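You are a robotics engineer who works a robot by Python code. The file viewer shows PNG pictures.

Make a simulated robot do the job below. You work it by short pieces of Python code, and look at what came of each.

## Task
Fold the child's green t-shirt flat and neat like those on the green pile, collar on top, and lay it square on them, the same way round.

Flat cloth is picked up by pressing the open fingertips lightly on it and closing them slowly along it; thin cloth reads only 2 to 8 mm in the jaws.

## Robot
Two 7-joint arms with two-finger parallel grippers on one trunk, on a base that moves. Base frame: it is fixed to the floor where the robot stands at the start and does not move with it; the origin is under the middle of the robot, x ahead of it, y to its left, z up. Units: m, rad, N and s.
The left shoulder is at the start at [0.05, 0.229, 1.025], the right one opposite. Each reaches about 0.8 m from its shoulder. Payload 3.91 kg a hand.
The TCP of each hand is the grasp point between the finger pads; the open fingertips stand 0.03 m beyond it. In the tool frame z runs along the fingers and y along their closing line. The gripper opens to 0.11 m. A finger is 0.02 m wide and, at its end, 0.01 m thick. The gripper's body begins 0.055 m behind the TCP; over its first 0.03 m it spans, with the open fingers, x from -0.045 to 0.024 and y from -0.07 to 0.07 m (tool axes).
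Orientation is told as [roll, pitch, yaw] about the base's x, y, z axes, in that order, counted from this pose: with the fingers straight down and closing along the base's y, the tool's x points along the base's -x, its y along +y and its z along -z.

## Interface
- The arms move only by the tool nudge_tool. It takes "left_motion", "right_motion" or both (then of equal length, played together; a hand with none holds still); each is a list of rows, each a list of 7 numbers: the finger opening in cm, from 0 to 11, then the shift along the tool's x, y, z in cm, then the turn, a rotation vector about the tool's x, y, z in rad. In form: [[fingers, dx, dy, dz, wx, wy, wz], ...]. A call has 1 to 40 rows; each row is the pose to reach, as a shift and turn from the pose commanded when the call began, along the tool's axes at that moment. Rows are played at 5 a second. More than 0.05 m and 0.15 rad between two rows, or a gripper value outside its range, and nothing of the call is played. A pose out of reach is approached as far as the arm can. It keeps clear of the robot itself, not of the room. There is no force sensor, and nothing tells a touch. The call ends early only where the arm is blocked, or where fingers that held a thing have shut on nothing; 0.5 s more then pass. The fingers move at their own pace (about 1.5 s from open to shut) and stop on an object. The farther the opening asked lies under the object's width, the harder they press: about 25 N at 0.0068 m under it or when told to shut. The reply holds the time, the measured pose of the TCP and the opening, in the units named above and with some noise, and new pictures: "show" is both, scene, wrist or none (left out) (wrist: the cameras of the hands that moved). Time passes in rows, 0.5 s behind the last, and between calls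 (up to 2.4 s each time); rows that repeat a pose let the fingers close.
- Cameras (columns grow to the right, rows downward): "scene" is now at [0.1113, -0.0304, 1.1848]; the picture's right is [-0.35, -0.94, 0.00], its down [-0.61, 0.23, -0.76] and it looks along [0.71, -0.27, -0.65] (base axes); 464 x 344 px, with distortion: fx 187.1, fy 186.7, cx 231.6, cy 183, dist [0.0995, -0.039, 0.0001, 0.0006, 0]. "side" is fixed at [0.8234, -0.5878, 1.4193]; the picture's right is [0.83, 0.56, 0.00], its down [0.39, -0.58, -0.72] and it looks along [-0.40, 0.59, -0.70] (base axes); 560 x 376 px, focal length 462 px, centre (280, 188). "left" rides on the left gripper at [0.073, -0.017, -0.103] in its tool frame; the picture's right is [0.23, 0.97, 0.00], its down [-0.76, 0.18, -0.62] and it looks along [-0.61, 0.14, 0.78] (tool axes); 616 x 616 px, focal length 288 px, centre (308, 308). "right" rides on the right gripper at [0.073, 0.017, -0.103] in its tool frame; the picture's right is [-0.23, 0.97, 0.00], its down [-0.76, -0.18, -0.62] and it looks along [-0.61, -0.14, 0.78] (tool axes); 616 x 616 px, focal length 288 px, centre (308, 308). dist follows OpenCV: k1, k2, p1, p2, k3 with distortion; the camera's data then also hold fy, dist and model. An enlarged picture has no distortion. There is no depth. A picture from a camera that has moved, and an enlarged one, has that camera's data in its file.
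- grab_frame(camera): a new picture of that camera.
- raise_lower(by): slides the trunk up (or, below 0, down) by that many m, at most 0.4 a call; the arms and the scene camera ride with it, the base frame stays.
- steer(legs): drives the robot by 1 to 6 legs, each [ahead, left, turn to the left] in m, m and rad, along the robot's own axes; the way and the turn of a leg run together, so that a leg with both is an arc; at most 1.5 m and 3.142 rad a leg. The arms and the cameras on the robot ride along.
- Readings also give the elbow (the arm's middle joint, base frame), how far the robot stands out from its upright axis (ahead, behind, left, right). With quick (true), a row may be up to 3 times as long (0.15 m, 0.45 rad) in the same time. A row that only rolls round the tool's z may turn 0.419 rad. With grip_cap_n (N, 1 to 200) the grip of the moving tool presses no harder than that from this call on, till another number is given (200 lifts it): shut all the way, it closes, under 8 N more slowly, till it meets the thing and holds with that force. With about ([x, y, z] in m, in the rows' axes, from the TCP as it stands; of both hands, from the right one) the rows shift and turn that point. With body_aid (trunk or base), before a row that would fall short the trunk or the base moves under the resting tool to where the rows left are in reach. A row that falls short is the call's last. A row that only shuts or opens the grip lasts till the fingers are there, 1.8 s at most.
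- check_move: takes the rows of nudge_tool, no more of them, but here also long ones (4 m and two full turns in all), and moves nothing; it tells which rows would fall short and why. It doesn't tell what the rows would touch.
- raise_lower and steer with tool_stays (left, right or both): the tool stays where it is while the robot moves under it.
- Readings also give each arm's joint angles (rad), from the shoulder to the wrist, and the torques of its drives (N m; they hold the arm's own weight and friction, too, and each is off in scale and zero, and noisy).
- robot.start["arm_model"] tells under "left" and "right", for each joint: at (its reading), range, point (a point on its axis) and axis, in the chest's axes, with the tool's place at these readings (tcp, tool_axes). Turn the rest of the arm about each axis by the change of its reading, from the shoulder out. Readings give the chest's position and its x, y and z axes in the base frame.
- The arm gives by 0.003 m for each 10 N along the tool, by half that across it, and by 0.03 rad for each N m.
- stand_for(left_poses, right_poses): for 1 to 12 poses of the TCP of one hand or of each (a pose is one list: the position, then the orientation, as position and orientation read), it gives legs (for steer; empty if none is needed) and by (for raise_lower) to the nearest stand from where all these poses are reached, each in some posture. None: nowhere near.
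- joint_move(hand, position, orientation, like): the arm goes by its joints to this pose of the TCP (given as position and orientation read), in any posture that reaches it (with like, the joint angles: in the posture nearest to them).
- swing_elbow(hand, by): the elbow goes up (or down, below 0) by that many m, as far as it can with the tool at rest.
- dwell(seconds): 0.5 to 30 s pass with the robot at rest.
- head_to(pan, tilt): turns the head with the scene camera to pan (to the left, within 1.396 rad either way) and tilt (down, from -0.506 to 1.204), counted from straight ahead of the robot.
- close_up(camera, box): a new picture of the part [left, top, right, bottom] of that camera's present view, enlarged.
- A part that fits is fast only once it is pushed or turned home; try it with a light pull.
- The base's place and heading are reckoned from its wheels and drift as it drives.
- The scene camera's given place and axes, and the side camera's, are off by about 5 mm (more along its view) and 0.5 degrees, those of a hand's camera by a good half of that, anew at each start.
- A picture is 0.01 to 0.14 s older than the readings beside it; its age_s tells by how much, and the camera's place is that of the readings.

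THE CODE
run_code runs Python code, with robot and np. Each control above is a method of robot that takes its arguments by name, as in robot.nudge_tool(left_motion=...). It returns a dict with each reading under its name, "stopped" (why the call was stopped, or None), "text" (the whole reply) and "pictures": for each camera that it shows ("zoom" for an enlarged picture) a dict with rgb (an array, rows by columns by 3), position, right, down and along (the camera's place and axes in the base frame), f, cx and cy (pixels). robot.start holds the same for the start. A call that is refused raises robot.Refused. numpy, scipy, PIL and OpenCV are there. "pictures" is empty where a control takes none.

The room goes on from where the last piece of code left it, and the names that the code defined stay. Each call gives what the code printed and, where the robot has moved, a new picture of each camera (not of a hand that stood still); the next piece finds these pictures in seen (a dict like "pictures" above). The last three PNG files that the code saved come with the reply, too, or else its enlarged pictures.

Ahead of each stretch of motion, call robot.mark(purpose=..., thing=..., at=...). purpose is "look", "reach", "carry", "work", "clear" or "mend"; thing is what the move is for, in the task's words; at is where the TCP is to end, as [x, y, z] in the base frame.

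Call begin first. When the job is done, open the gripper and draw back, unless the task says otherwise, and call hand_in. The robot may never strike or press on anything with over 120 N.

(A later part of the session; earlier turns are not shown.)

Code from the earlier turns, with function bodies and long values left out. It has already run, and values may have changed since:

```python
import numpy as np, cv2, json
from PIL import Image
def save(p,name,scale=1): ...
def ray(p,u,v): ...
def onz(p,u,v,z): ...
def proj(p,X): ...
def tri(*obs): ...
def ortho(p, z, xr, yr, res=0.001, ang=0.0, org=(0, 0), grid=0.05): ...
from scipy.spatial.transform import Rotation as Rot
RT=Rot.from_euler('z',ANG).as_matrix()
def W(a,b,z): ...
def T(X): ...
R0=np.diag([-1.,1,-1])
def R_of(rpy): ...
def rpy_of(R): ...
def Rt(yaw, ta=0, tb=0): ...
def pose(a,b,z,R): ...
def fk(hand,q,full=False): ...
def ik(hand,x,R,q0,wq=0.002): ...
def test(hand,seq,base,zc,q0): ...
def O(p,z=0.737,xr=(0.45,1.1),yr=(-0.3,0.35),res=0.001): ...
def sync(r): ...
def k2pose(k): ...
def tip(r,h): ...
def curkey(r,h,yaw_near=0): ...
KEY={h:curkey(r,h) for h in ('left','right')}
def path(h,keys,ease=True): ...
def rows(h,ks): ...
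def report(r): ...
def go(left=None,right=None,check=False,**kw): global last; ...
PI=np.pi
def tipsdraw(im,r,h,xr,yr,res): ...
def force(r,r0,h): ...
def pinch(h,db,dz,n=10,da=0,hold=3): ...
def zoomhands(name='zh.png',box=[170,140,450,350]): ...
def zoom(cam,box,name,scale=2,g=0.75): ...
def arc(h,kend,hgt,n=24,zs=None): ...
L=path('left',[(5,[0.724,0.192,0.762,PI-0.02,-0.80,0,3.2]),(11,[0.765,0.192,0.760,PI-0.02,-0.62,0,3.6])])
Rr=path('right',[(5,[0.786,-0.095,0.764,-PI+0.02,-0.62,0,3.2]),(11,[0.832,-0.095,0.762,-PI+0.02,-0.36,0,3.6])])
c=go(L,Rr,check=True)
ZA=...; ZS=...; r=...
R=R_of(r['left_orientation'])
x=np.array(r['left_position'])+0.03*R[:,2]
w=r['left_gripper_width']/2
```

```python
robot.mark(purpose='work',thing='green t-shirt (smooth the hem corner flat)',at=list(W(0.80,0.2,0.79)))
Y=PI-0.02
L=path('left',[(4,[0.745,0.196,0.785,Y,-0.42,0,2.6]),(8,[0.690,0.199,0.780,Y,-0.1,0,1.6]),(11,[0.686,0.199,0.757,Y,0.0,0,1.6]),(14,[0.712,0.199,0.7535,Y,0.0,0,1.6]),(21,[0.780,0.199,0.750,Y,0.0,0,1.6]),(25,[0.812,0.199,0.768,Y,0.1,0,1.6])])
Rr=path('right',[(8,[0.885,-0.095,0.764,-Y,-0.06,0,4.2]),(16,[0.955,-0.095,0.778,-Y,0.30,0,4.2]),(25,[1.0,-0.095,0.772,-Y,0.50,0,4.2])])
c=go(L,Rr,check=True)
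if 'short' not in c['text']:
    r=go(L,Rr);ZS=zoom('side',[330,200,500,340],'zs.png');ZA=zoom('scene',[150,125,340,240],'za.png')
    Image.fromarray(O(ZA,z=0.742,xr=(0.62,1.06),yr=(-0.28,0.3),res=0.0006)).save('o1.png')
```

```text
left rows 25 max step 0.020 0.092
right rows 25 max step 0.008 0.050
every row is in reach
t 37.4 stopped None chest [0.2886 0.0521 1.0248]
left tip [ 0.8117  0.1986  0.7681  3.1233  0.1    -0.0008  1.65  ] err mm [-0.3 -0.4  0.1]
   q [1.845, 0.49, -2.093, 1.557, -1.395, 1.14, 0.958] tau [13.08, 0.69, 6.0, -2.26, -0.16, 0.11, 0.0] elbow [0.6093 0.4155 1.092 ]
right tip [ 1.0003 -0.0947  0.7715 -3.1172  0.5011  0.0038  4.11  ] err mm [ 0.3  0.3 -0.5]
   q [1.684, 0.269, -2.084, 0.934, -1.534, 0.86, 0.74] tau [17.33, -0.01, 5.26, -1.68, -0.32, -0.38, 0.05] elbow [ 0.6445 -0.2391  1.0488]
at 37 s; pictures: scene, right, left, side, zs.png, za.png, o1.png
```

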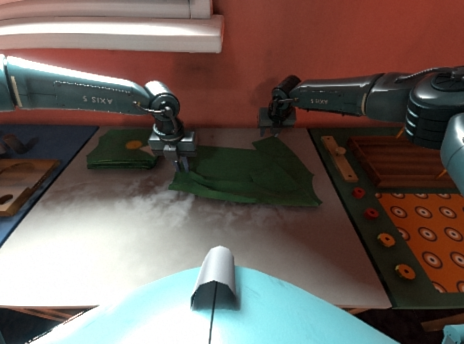

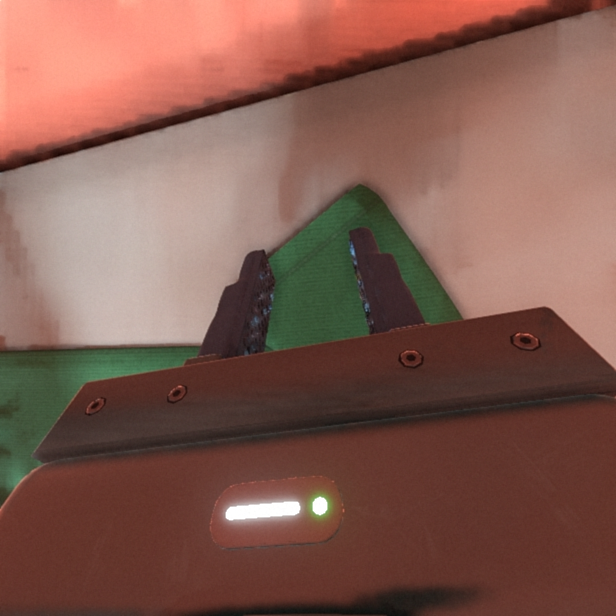

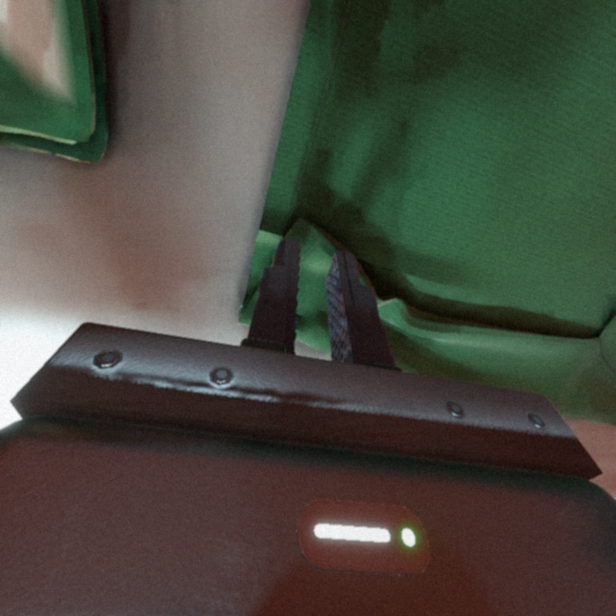

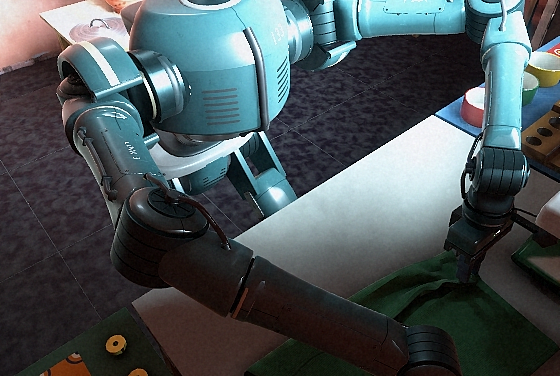

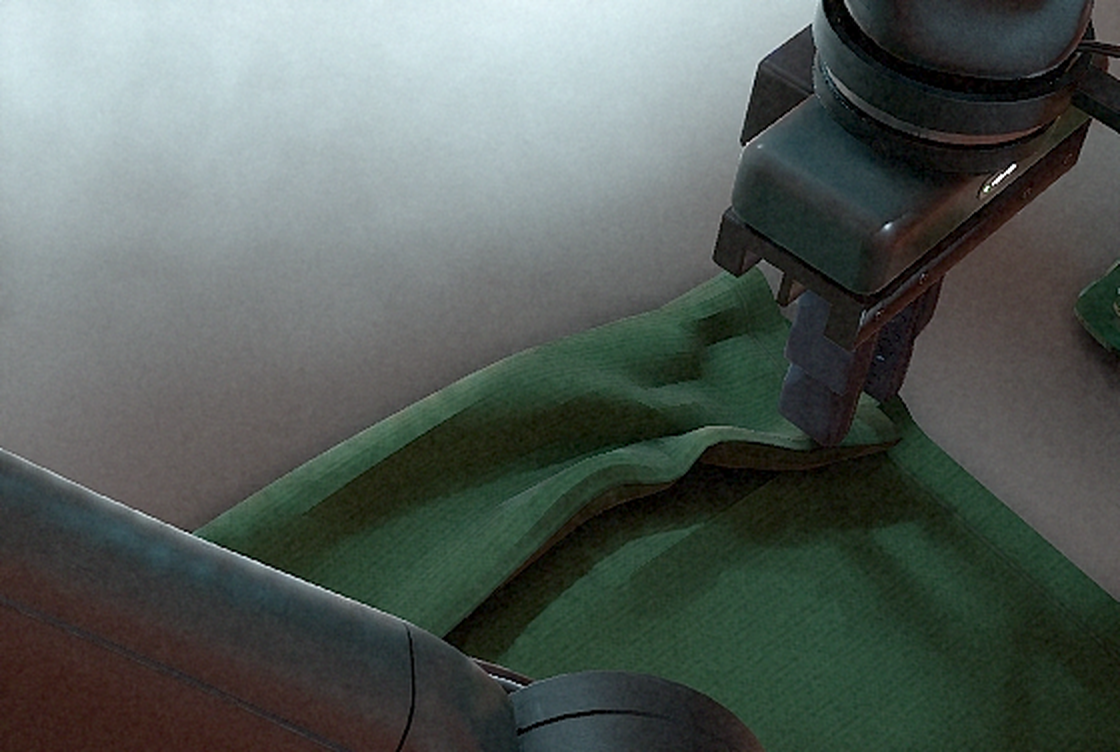

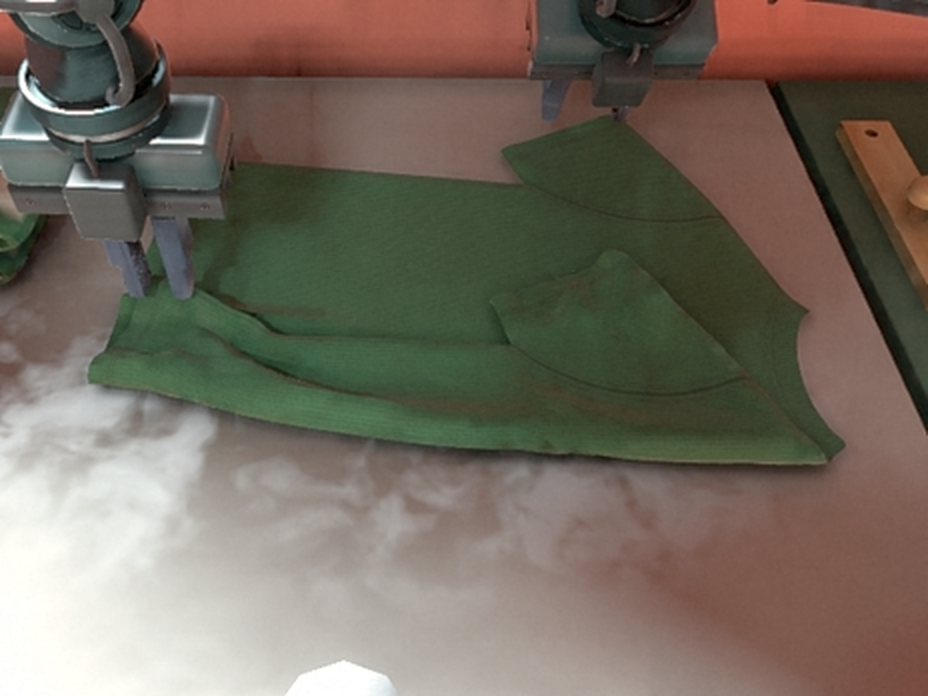

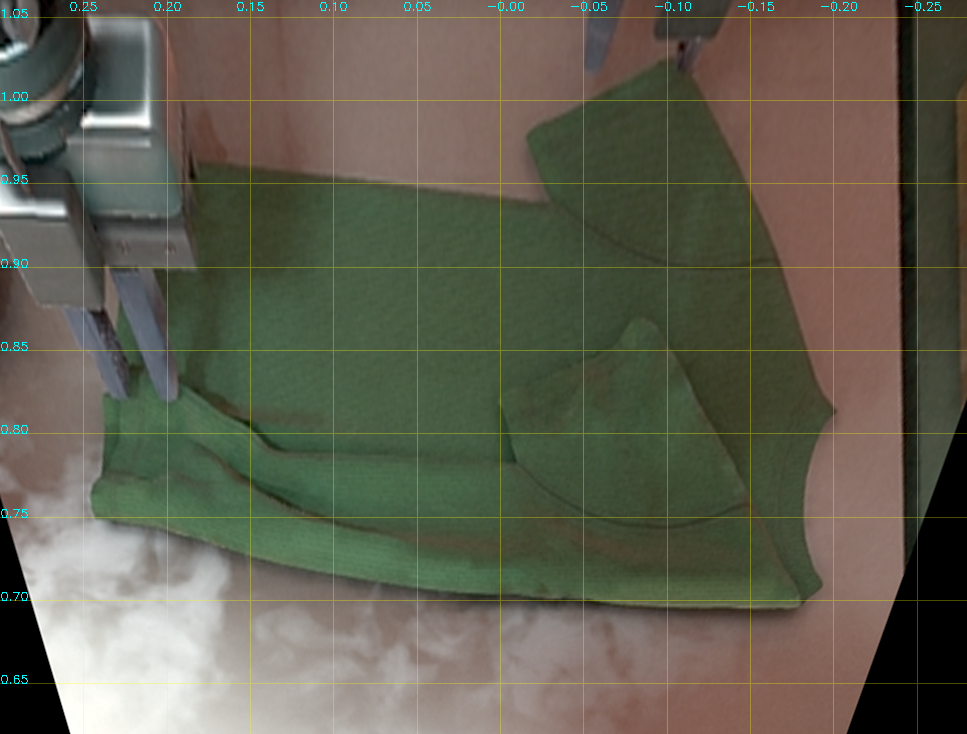

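```python
def seq(h,keys):
    return np.array(keys,float)
def chk(Lk,Rk):
    args={}
    for h,ks in (('left',Lk),('right',Rk)):
        args[h+'_motion']=rows(h,ks)[0]
    return robot.check_move(**args)['text']
# orientation from a lean: closing axis along a (yaw +-pi/2 or +-3pi/2), tb about a, then splay about b
def Rt(yaw,ta=0,tb=0):
    return RT@Rot.from_euler('x',tb).as_matrix()@Rot.from_euler('y',-ta).as_matrix()@Rot.from_euler('z',yaw).as_matrix()@R0
print(T(seen['scene']['position']))
for c0 in (0.68,0.70):
  for s in (0.2,0.3,0.4):
    for (yl,yr) in ((PI/2,-PI/2),(PI/2,-3*PI/2)):
        Lk=[[0.68,0.15,0.80,Y,0,0,3.5],[c0-0.08,0.0,0.80,2.2,s,0,3.5],[c0-0.07,-0.16,0.79,yl,s,0.2,3.5],[c0-0.07,-0.16,0.745,yl,s,0.2,3.5],[c0-0.058,-0.16,0.745,yl,s,0.2,1],[c0-0.058,-0.09,0.87,yl,s,0.0,1]]
        Rk=[[0.85,-0.15,0.80,-Y,0,0,3.5],[c0+0.1,-0.18,0.80,(yr-PI)/2,-s,0,3.5],[c0+0.07,-0.16,0.79,yr,-s,0.2,3.5],[c0+0.07,-0.16,0.745,yr,-s,0.2,3.5],[c0+0.058,-0.16,0.745,yr,-s,0.2,1],[c0+0.058,-0.09,0.87,yr,-s,0.0,1]]
        print(c0,s,round(yl,2),round(yr,2),chk(Lk,Rk))
```

```text
[0.3986 0.0532 1.1726]
0.68 0.2 1.57 -1.57 left hand would fall short: row 3, 4, 5, 6 (row 3: joint 2 at its end (1 is at the shoulder); short by 0.041 m and 0.175 rad; another posture of the arm reaches the last pose; with body_aid the robot looks for a place from which the rows are in reach)
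0.68 0.2 1.57 -4.71 left hand would fall short: row 3, 4, 5, 6 (row 3: joint 2 at its end (1 is at the shoulder); short by 0.041 m and 0.175 rad; another posture of the arm reaches the last pose; with body_aid the robot looks for a place from which the rows are in reach)
0.68 0.3 1.57 -1.57 left hand would fall short: row 3, 4, 5, 6 (row 3: joint 2 at its end (1 is at the shoulder); short by 0.043 m and 0.192 rad; another posture of the arm reaches the last pose; with body_aid the robot looks for a place from which the rows are in reach)
0.68 0.3 1.57 -4.71 left hand would fall short: row 3, 4, 5, 6 (row 3: joint 2 at its end (1 is at the shoulder); short by 0.043 m and 0.192 rad; another posture of the arm reaches the last pose; with body_aid the robot looks for a place from which the rows are in reach)
0.68 0.4 1.57 -1.57 left hand would fall short: row 3, 4, 5, 6 (row 3: joint 2 at its end (1 is at the shoulder); short by 0.047 m and 0.209 rad; another posture of the arm reaches the last pose; with body_aid the robot looks for a place from which the rows are in reach)
0.68 0.4 1.57 -4.71 left hand would fall short: row 3, 4, 5, 6 (row 3: joint 2 at its end (1 is at the shoulder); short by 0.047 m and 0.209 rad; another posture of the arm reaches the last pose; with body_aid the robot looks for a place from which the rows are in reach)
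0.7 0.2 1.57 -1.57 left hand would fall short: row 3, 4, 5, 6 (row 3: joint 2 at its end (1 is at the shoulder); short by 0.039 m and 0.175 rad; another posture of the arm reaches the last pose; with body_aid the robot looks for a place from which the rows are in reach)
0.7 0.2 1.57 -4.71 left hand would fall short: row 3, 4, 5, 6 (row 3: joint 2 at its end (1 is at the shoulder); short by 0.039 m and 0.175 rad; another posture of the arm reaches the last pose; with body_aid the robot looks for a place from which the rows are in reach)
0.7 0.3 1.57 -1.57 left hand would fall short: row 3, 4, 5, 6 (row 3: joint 2 at its end (1 is at the shoulder); short by 0.04 m and 0.175 rad; another posture of the arm reaches the last pose; with body_aid the robot looks for a place from which the rows are in reach)
0.7 0.3 1.57 -4.71 left hand would fall short: row 3, 4, 5, 6 (row 3: joint 2 at its end (1 is at the shoulder); short by 0.04 m and 0.175 rad; another posture of the arm reaches the last pose; with body_aid the robot looks for a place from which the rows are in reach)
0.7 0.4 1.57 -1.57 left hand would fall short: row 3, 4, 5, 6 (row 3: joint 2 at its end (1 is at the shoulder); short by 0.042 m and 0.192 rad; another posture of the arm reaches the last pose; with body_aid the robot looks for a place from which the rows are in reach)
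0.7 0.4 1.57 -4.71 left hand would fall short: row 3, 4, 5, 6 (row 3: joint 2 at its end (1 is at the shoulder); short by 0.042 m and 0.192 rad; another posture of the arm reaches the last pose; with body_aid the robot looks for a place from which the rows are in reach)
at 37 s; pictures: scene, side
```

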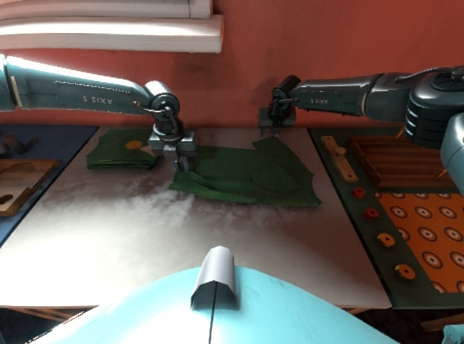

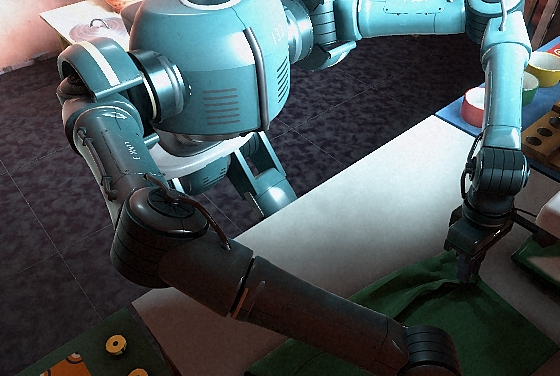

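```python
import re
def short(t): return re.sub(r'; (another posture|with body_aid|the last pose)[^)]*\)',')',t).replace('\n',' | ')
c0=0.68
for b in (-0.12,-0.08,-0.04,0.0,0.05):
  for tb in (0.0,0.45):
    s=0.25;yl,yr=PI/2,-PI/2
    Lk=[[0.68,0.15,0.80,Y,0,0,3.5],[c0-0.09,0.1,0.80,2.2,s,0,3.5],[c0-0.07,b,0.79,yl,s,tb,3.5],[c0-0.07,b,0.745,yl,s,tb,3.5],[c0-0.058,b,0.745,yl,s,tb,1],[c0-0.058,b+0.07,0.87,yl,s,0.0,1]]
    Rk=[[0.85,-0.15,0.80,-Y,0,0,3.5],[c0+0.1,-0.15,0.80,(yr-PI)/2,-s,0,3.5],[c0+0.07,b,0.79,yr,-s,tb,3.5],[c0+0.07,b,0.745,yr,-s,tb,3.5],[c0+0.058,b,0.745,yr,-s,tb,1],[c0+0.058,b+0.07,0.87,yr,-s,0.0,1]]
    print(b,tb,short(chk(Lk,Rk)))
print('collision test')
b=0.05
for sep in (0.03,0.05):
    Lk=[[0.68,0.15,0.80,Y,0,0,3.5],[c0-0.12,b,0.80,yl,0,0,3.5],[c0-sep,b,0.79,yl,0,0,3.5]]
    Rk=[[0.85,-0.15,0.80,-Y,0,0,3.5],[c0+0.12,b,0.80,yr,0,0,3.5],[c0+sep,b,0.79,yr,0,0,3.5]]
    print(sep,short(chk(Lk,Rk)))
```

```text
-0.12 0.0 every row is in reach
-0.12 0.45 left hand would fall short: row 3, 4, 5, 6 (row 3: joint 2, 6 at its end (1 is at the shoulder); short by 0.046 m and 0.157 rad)
-0.08 0.0 every row is in reach
-0.08 0.45 left hand would fall short: row 3, 4, 5 (row 3: joint 2, 6 at its end (1 is at the shoulder); short by 0.015 m and 0.07 rad)
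-0.04 0.0 every row is in reach
-0.04 0.45 every row is in reach
0.0 0.0 every row is in reach
0.0 0.45 every row is in reach
0.05 0.0 every row is in reach
0.05 0.45 every row is in reach
collision test
0.03 every row is in reach
0.05 every row is in reach
at 37 s; pictures: scene, side
```

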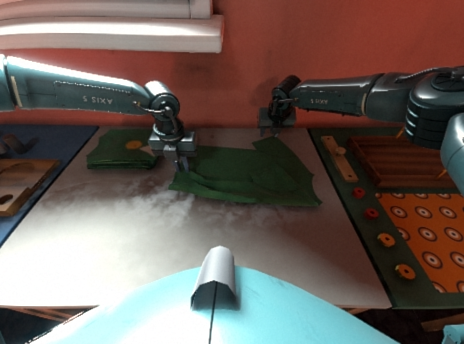

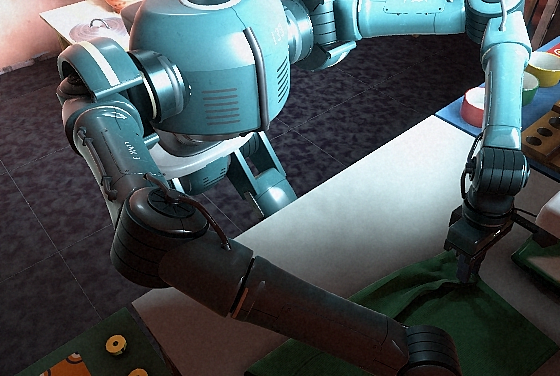

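```python
robot.mark(purpose='mend',thing='green t-shirt (draw it straight and nearer)',at=list(W(0.622,0.163,0.772)))
L=path('left',[(5,[0.808,0.19,0.788,Y-0.04,0.08,0,4]),(14,[0.762,0.161,0.778,Y-0.25,0.0,0,8.0]),(20,[0.760,0.160,0.7425,Y-0.25,0.0,0,8.0])])
Rr=path('right',[(5,[0.935,-0.097,0.79,-Y,0.38,0,6]),(14,[0.735,-0.105,0.778,-Y-0.05,0.02,0,8.0]),(20,[0.725,-0.105,0.7425,-Y-0.05,0.0,0,8.0])])
c=go(L,Rr,check=True)
if 'short' not in c['text']:
    r=go(L,Rr);ZA=zoom('scene',[150,125,340,240],'za.png')
```

```text
left rows 20 max step 0.008 0.034
right rows 20 max step 0.028 0.053
every row is in reach
t 41.7 stopped None chest [0.2883 0.0522 1.0244]
left tip [0.7603 0.1602 0.7439 2.8723 0.0025 0.0014 7.92  ] err mm [0.3 0.2 1.4]
   q [1.792, 0.435, -2.066, 1.642, -1.384, 1.166, 0.84] tau [11.72, -0.4, 4.97, -1.57, -0.07, 0.06, 0.0] elbow [0.6195 0.3987 1.0788]
right tip [ 0.7251 -0.1044  0.7445 -3.1729 -0.0001 -0.002   8.01  ] err mm [0.1 0.6 2. ]
   q [1.911, 0.609, -2.204, 1.866, -1.407, 1.087, 1.166] tau [10.93, -1.74, 4.93, -0.01, 0.15, 0.09, 0.1] elbow [ 0.5951 -0.3384  1.1009]
at 42 s; pictures: scene, right, left, side, za.png
```

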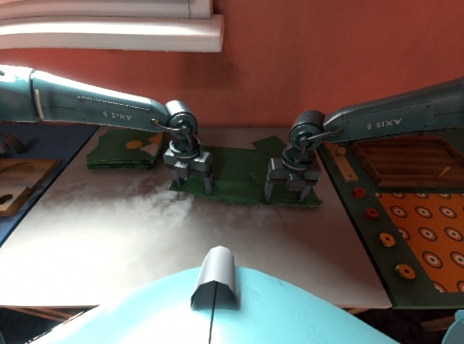

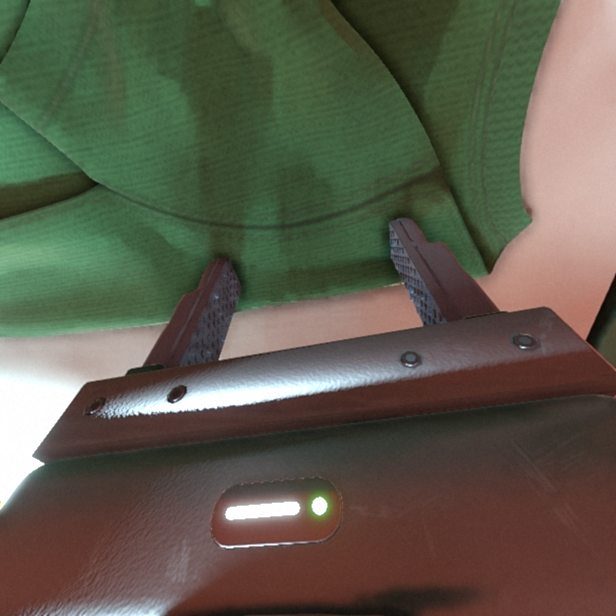

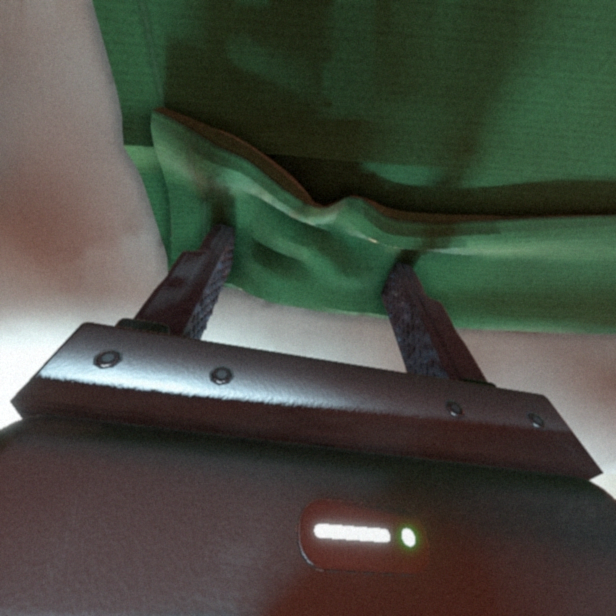

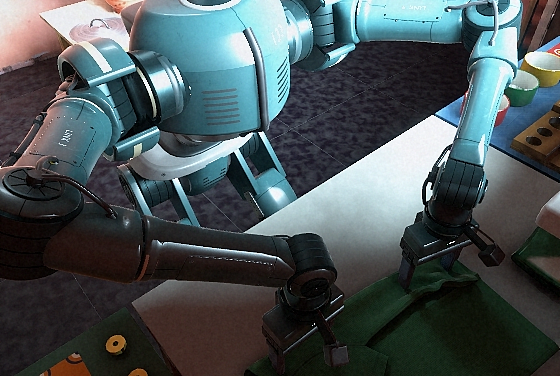

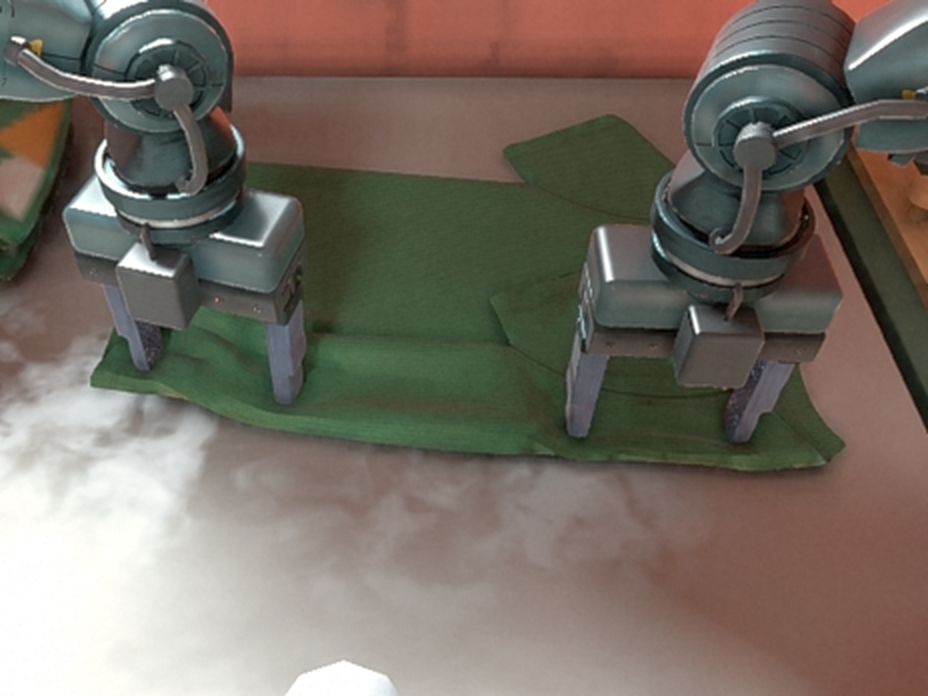

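```python
L=path('left',[(15,[0.622,0.172,0.7418,Y+0.02,0.0,0,8.0])])
Rr=path('right',[(15,[0.624,-0.103,0.7422,-Y-0.02,0.0,0,8.0])])
c=go(L,Rr,check=True)
if 'short' not in c['text']:
    r=go(L,Rr);ZA=zoom('scene',[135,135,345,260],'za.png');ZS=zoom('side',[200,170,540,376],'zs.png')
    Image.fromarray(O(ZA,z=0.742,xr=(0.55,1.0),yr=(-0.28,0.35),res=0.0006)).save('o1.png')
```

```text
left rows 15 max step 0.014 0.027
right rows 15 max step 0.010 0.003
every row is in reach
t 45.2 stopped None chest [0.2886 0.0522 1.0248]
left tip [ 0.6229  0.1708  0.7437  3.1373 -0.     -0.002   7.92  ] err mm [ 0.9 -1.2  1.9]
   q [1.918, 0.559, -2.168, 2.199, -1.559, 1.072, 1.534] tau [8.35, -1.02, 3.71, -0.69, 0.27, 0.43, 0.08] elbow [0.5945 0.434  1.1071]
right tip [ 0.6248 -0.1021  0.7442 -3.1389  0.007   0.004   8.01  ] err mm [0.8 0.9 2. ]
   q [1.927, 0.726, -2.196, 2.255, -1.607, 1.105, 1.463] tau [8.67, -1.3, 3.67, 0.78, 0.24, 0.35, 0.08] elbow [ 0.5742 -0.3676  1.0982]
at 45 s; pictures: scene, right, left, side, za.png, zs.png, o1.png
```

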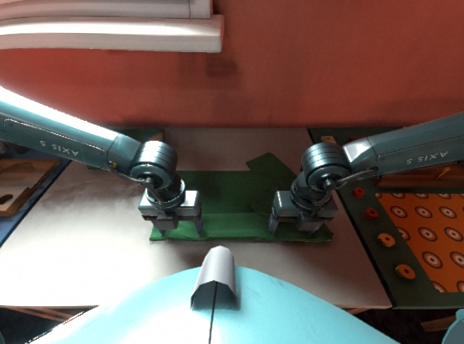

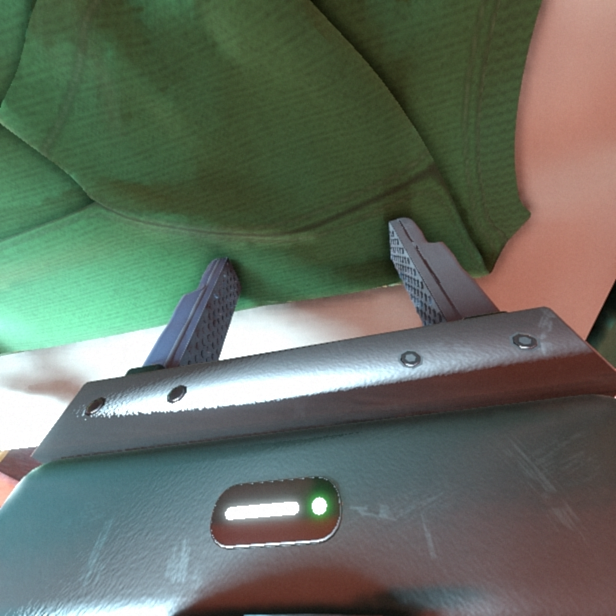

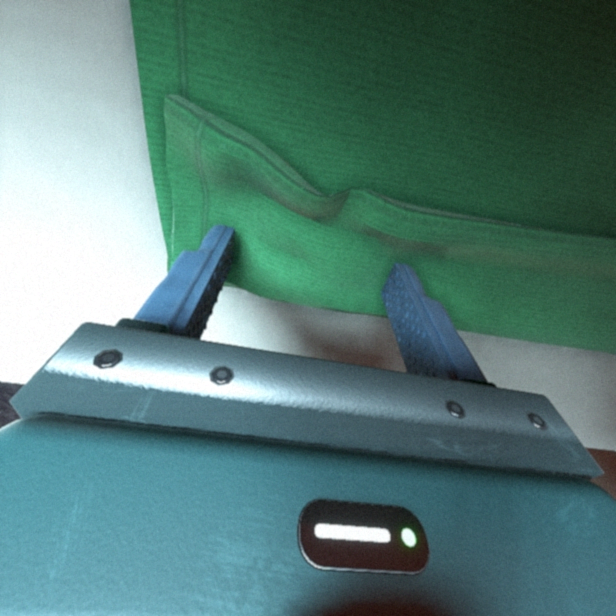

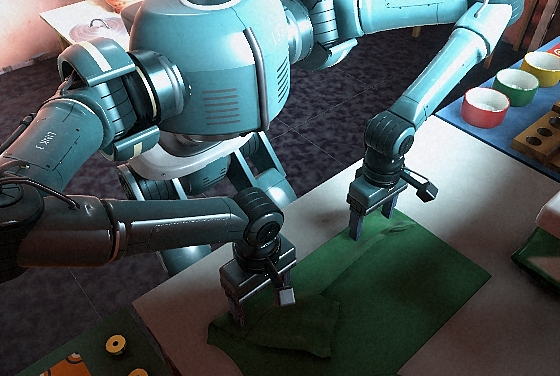

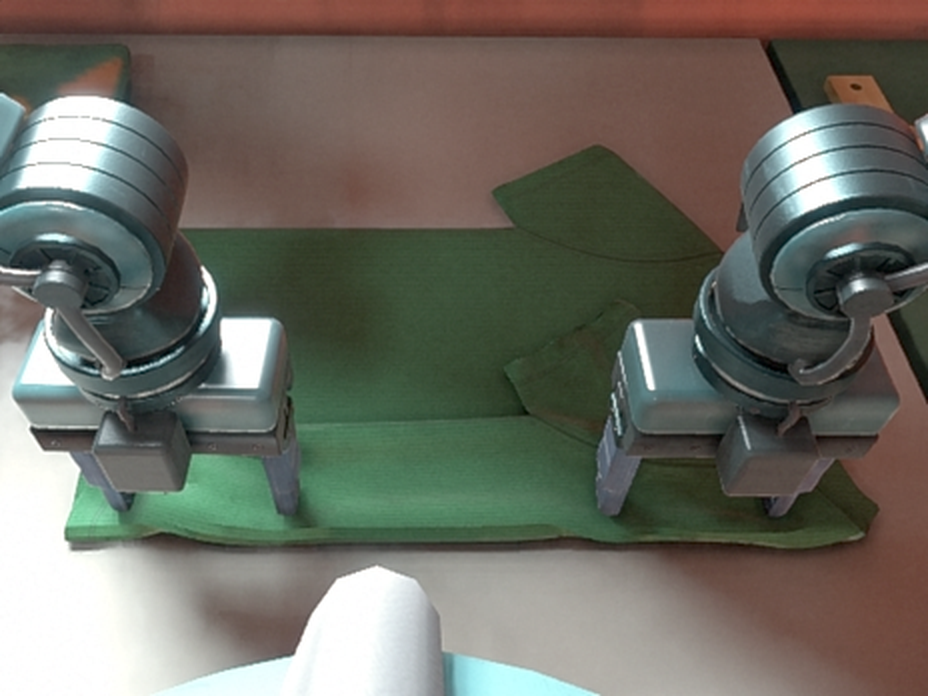

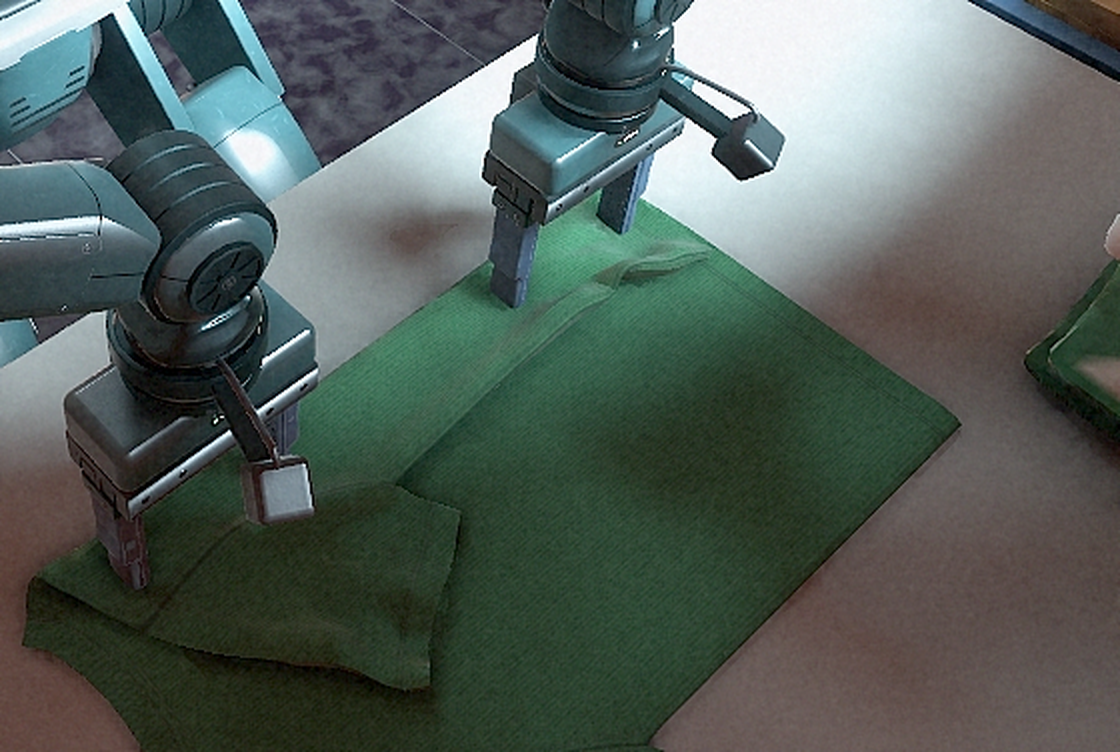

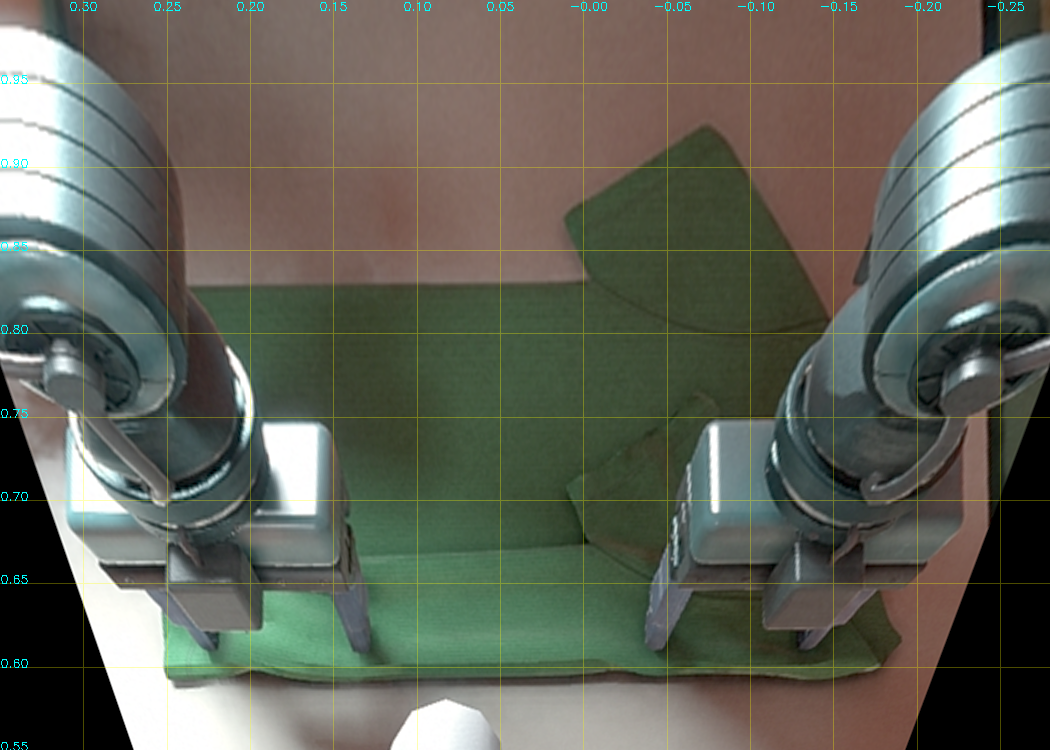

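```python
robot.mark(purpose='reach',thing='green t-shirt (far hem corner and far sleeve)',at=list(W(0.90,-0.077,0.772)))
L=path('left',[(4,[0.630,0.173,0.772,Y+0.01,0.0,0,8.0]),(11,[0.74,0.195,0.782,Y,-0.22,0,4.5]),(18,[0.818,0.209,0.766,Y,-0.46,0,3.7])])
Rr=path('right',[(4,[0.634,-0.102,0.774,-Y-0.01,0.0,0,8.0]),(11,[0.79,-0.087,0.786,-Y,-0.06,0,4.5]),(18,[0.897,-0.076,0.766,-Y,-0.12,0,3.7])])
c=go(L,Rr,check=True)
if 'short' not in c['text']:
    r=go(L,Rr);ZA=zoom('scene',[135,135,345,260],'za.png')
    Image.fromarray(O(ZA,z=0.742,xr=(0.55,1.0),yr=(-0.28,0.35),res=0.0006)).save('o1.png')
    xr=(0.76,1.0)
    gl=robot.grab_frame(camera='left')['pictures']['left'];gr=robot.grab_frame(camera='right')['pictures']['right']
    a=tipsdraw(O(gl,z=0.7415,xr=xr,yr=(0.08,0.32),res=0.0004),r,'left',xr,(0.08,0.32),0.0004)
    b=tipsdraw(O(gr,z=0.7415,xr=xr,yr=(-0.2,0.04),res=0.0004),r,'right',xr,(-0.2,0.04),0.0004)
    Image.fromarray(np.hstack([a,b])).save('o2.png')
```

```text
left rows 18 max step 0.022 0.046
right rows 18 max step 0.029 0.011
every row is in reach
t 49.3 stopped None chest [0.2886 0.052  1.0255]
left tip [ 0.8174  0.2085  0.7658  3.1224 -0.464   0.0023  3.87  ] err mm [-0.6 -0.5 -0.2]
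   q [1.606, 0.176, -2.005, 0.695, -1.012, 1.747, 0.431] tau [15.47, 0.9, 4.06, -1.95, 0.11, 0.54, 0.09] elbow [0.6447 0.3204 1.0281]
right tip [ 0.8965 -0.0754  0.7662 -3.1244 -0.1211  0.0029  3.85  ] err mm [-0.5  0.6  0.2]
   q [1.625, 0.127, -1.977, 0.637, -1.155, 1.487, 0.449] tau [17.9, 0.28, 3.99, -1.14, -0.04, -0.01, 0.11] elbow [ 0.6515 -0.1944  1.0339]
at 49 s; pictures: scene, right, left, side, za.png, o1.png, o2.png
```

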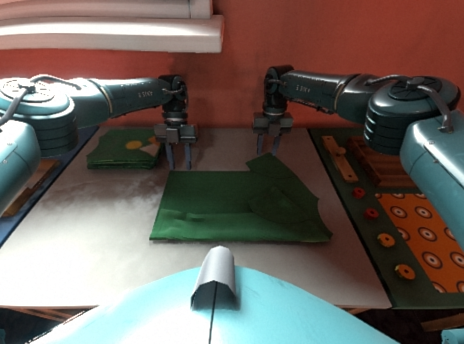

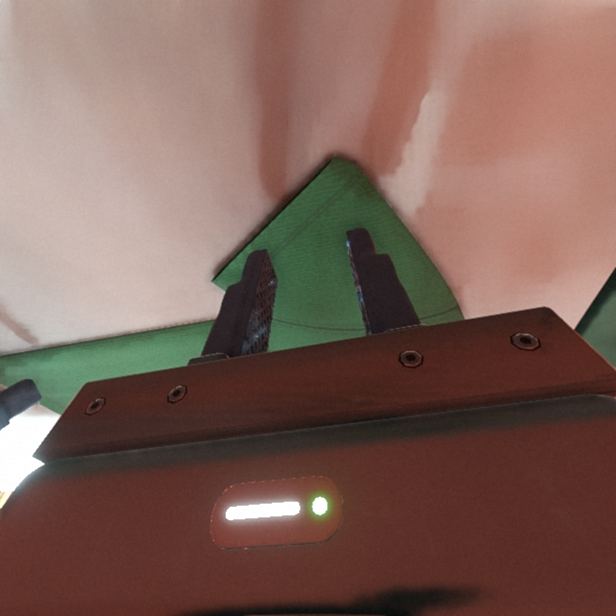

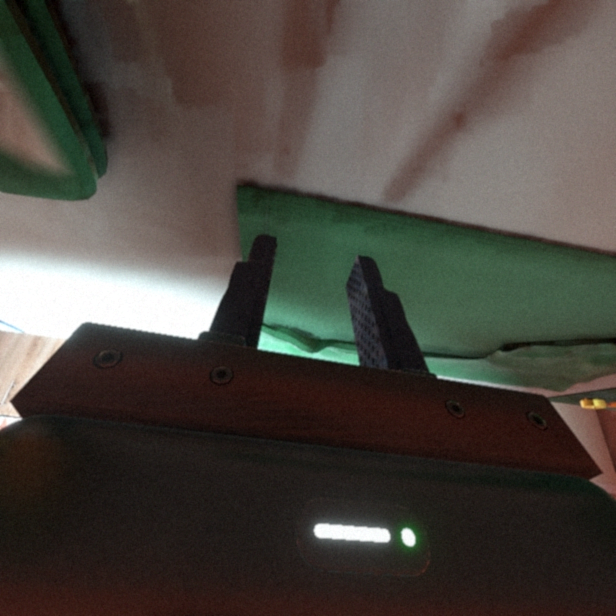

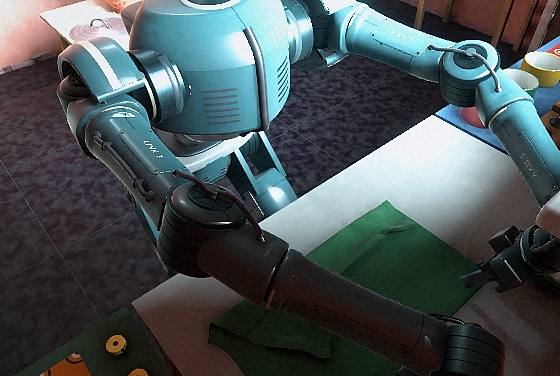

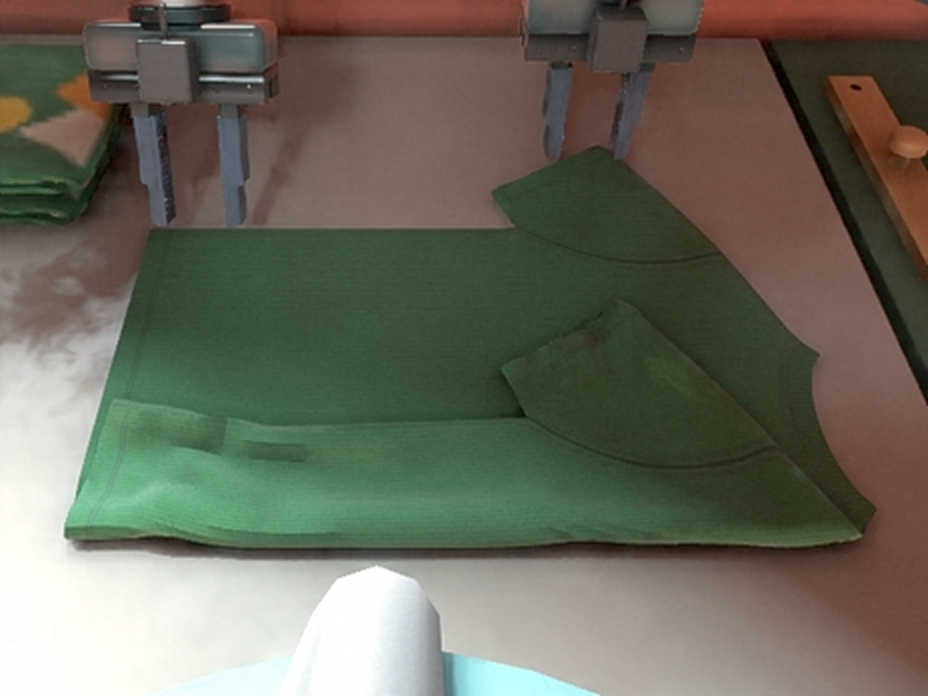

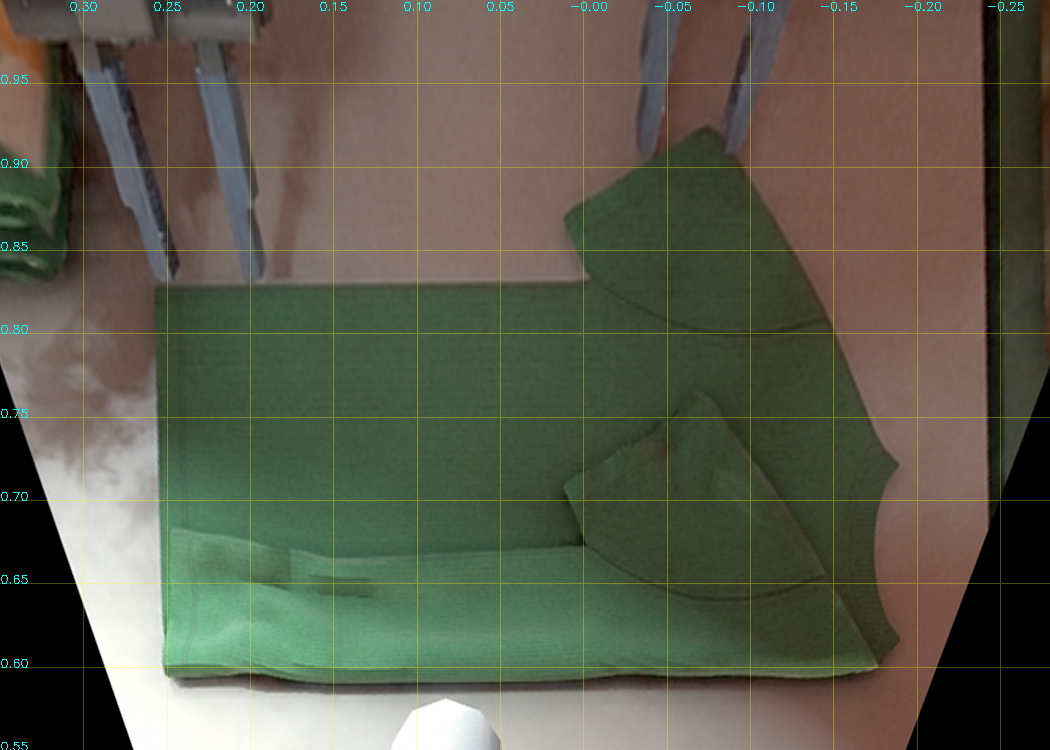

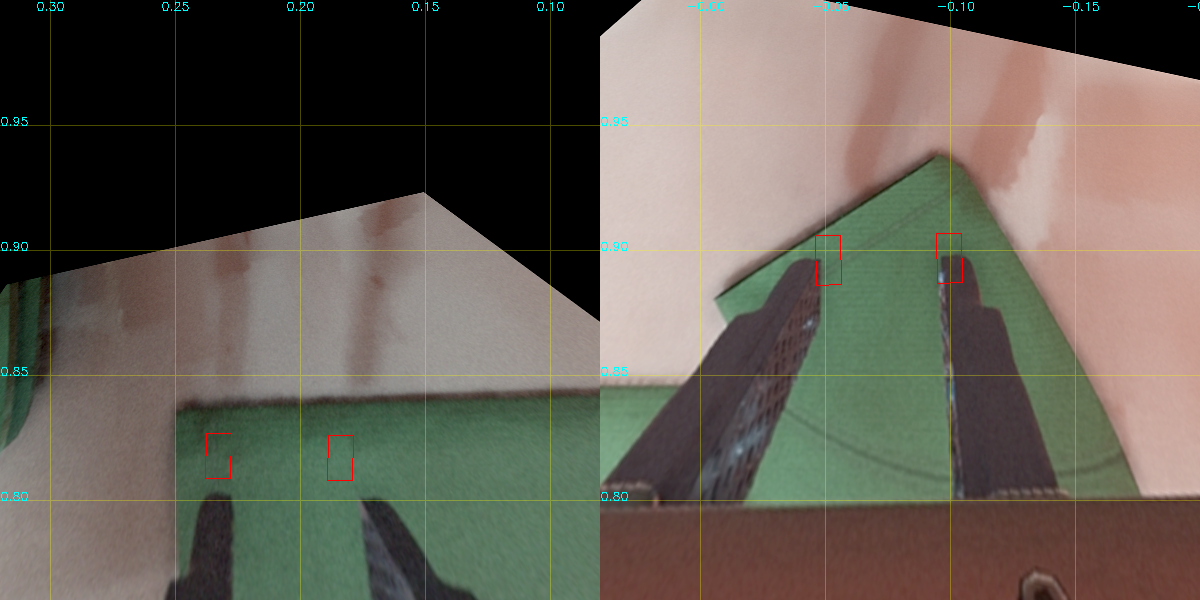

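```python
L=path('left',[(6,[0.822,0.219,0.7426,Y,-0.46,0,3.85])])
Rr=path('right',[(6,[0.899,-0.087,0.7398,-Y,-0.12,0,3.85])])
c=go(L,Rr,check=True)
if 'short' not in c['text']:
    r=go(L,Rr)
    lag={h:tip(r,h)[2]-KEY[h][2] for h in ('left','right')};print(lag)
    if min(lag.values())>0.0008:
        robot.mark(purpose='work',thing='green t-shirt (fold far side in)',at=list(W(0.69,-0.075,0.80)))
        r=go(pinch('left',-0.017,lag['left']-0.0027,n=9),pinch('right',0.017,lag['right']-0.0027,n=9))
    zoomhands();ZA=zoom('scene',[135,135,345,260],'za.png')
```

```text
left rows 6 max step 0.006 0.000
right rows 6 max step 0.007 0.000
every row is in reach
t 50.8 stopped None chest [0.2878 0.0522 1.0257]
left tip [ 0.8218  0.2186  0.7454  3.1214 -0.462   0.0045  3.87  ] err mm [-0.2 -0.4  2.8]
   q [1.557, 0.155, -2.014, 0.614, -1.031, 1.738, 0.375] tau [13.19, 0.67, 3.0, -2.64, -0.22, 0.05, -0.04] elbow [0.6453 0.3153 1.0129]
right tip [ 0.8988 -0.0864  0.7432 -3.1243 -0.1151  0.003   3.85  ] err mm [-0.2  0.6  3.4]
   q [1.58, 0.131, -1.983, 0.606, -1.169, 1.452, 0.415] tau [13.69, 0.65, 2.62, -0.72, -0.25, -0.16, 0.07] elbow [ 0.6507 -0.1959  1.0201]
{'left': np.float64(0.0028454513913804824), 'right': np.float64(0.003398528992841543)}
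t 53.5 stopped None chest [0.288  0.0522 1.0255]
left tip [ 0.8221  0.2027  0.7456  3.1207 -0.4631  0.0022  0.4   ] err mm [0.1 0.7 2.8]
   q [1.55, 0.119, -2.005, 0.585, -1.028, 1.744, 0.387] tau [12.77, -0.85, 2.81, -2.02, 0.15, -0.06, 0.05] elbow [0.6458 0.3031 1.01  ]
right tip [ 0.8995 -0.0705  0.7434 -3.1181 -0.115   0.0003  0.35  ] err mm [ 0.5 -0.5  2.9]
   q [1.571, 0.084, -1.977, 0.56, -1.169, 1.463, 0.415] tau [14.46, -0.66, 3.28, -0.74, 0.16, -0.1, 0.04] elbow [ 0.6515 -0.1811  1.018 ]
at 54 s; pictures: scene, right, left, side, zh.png, za.png
```

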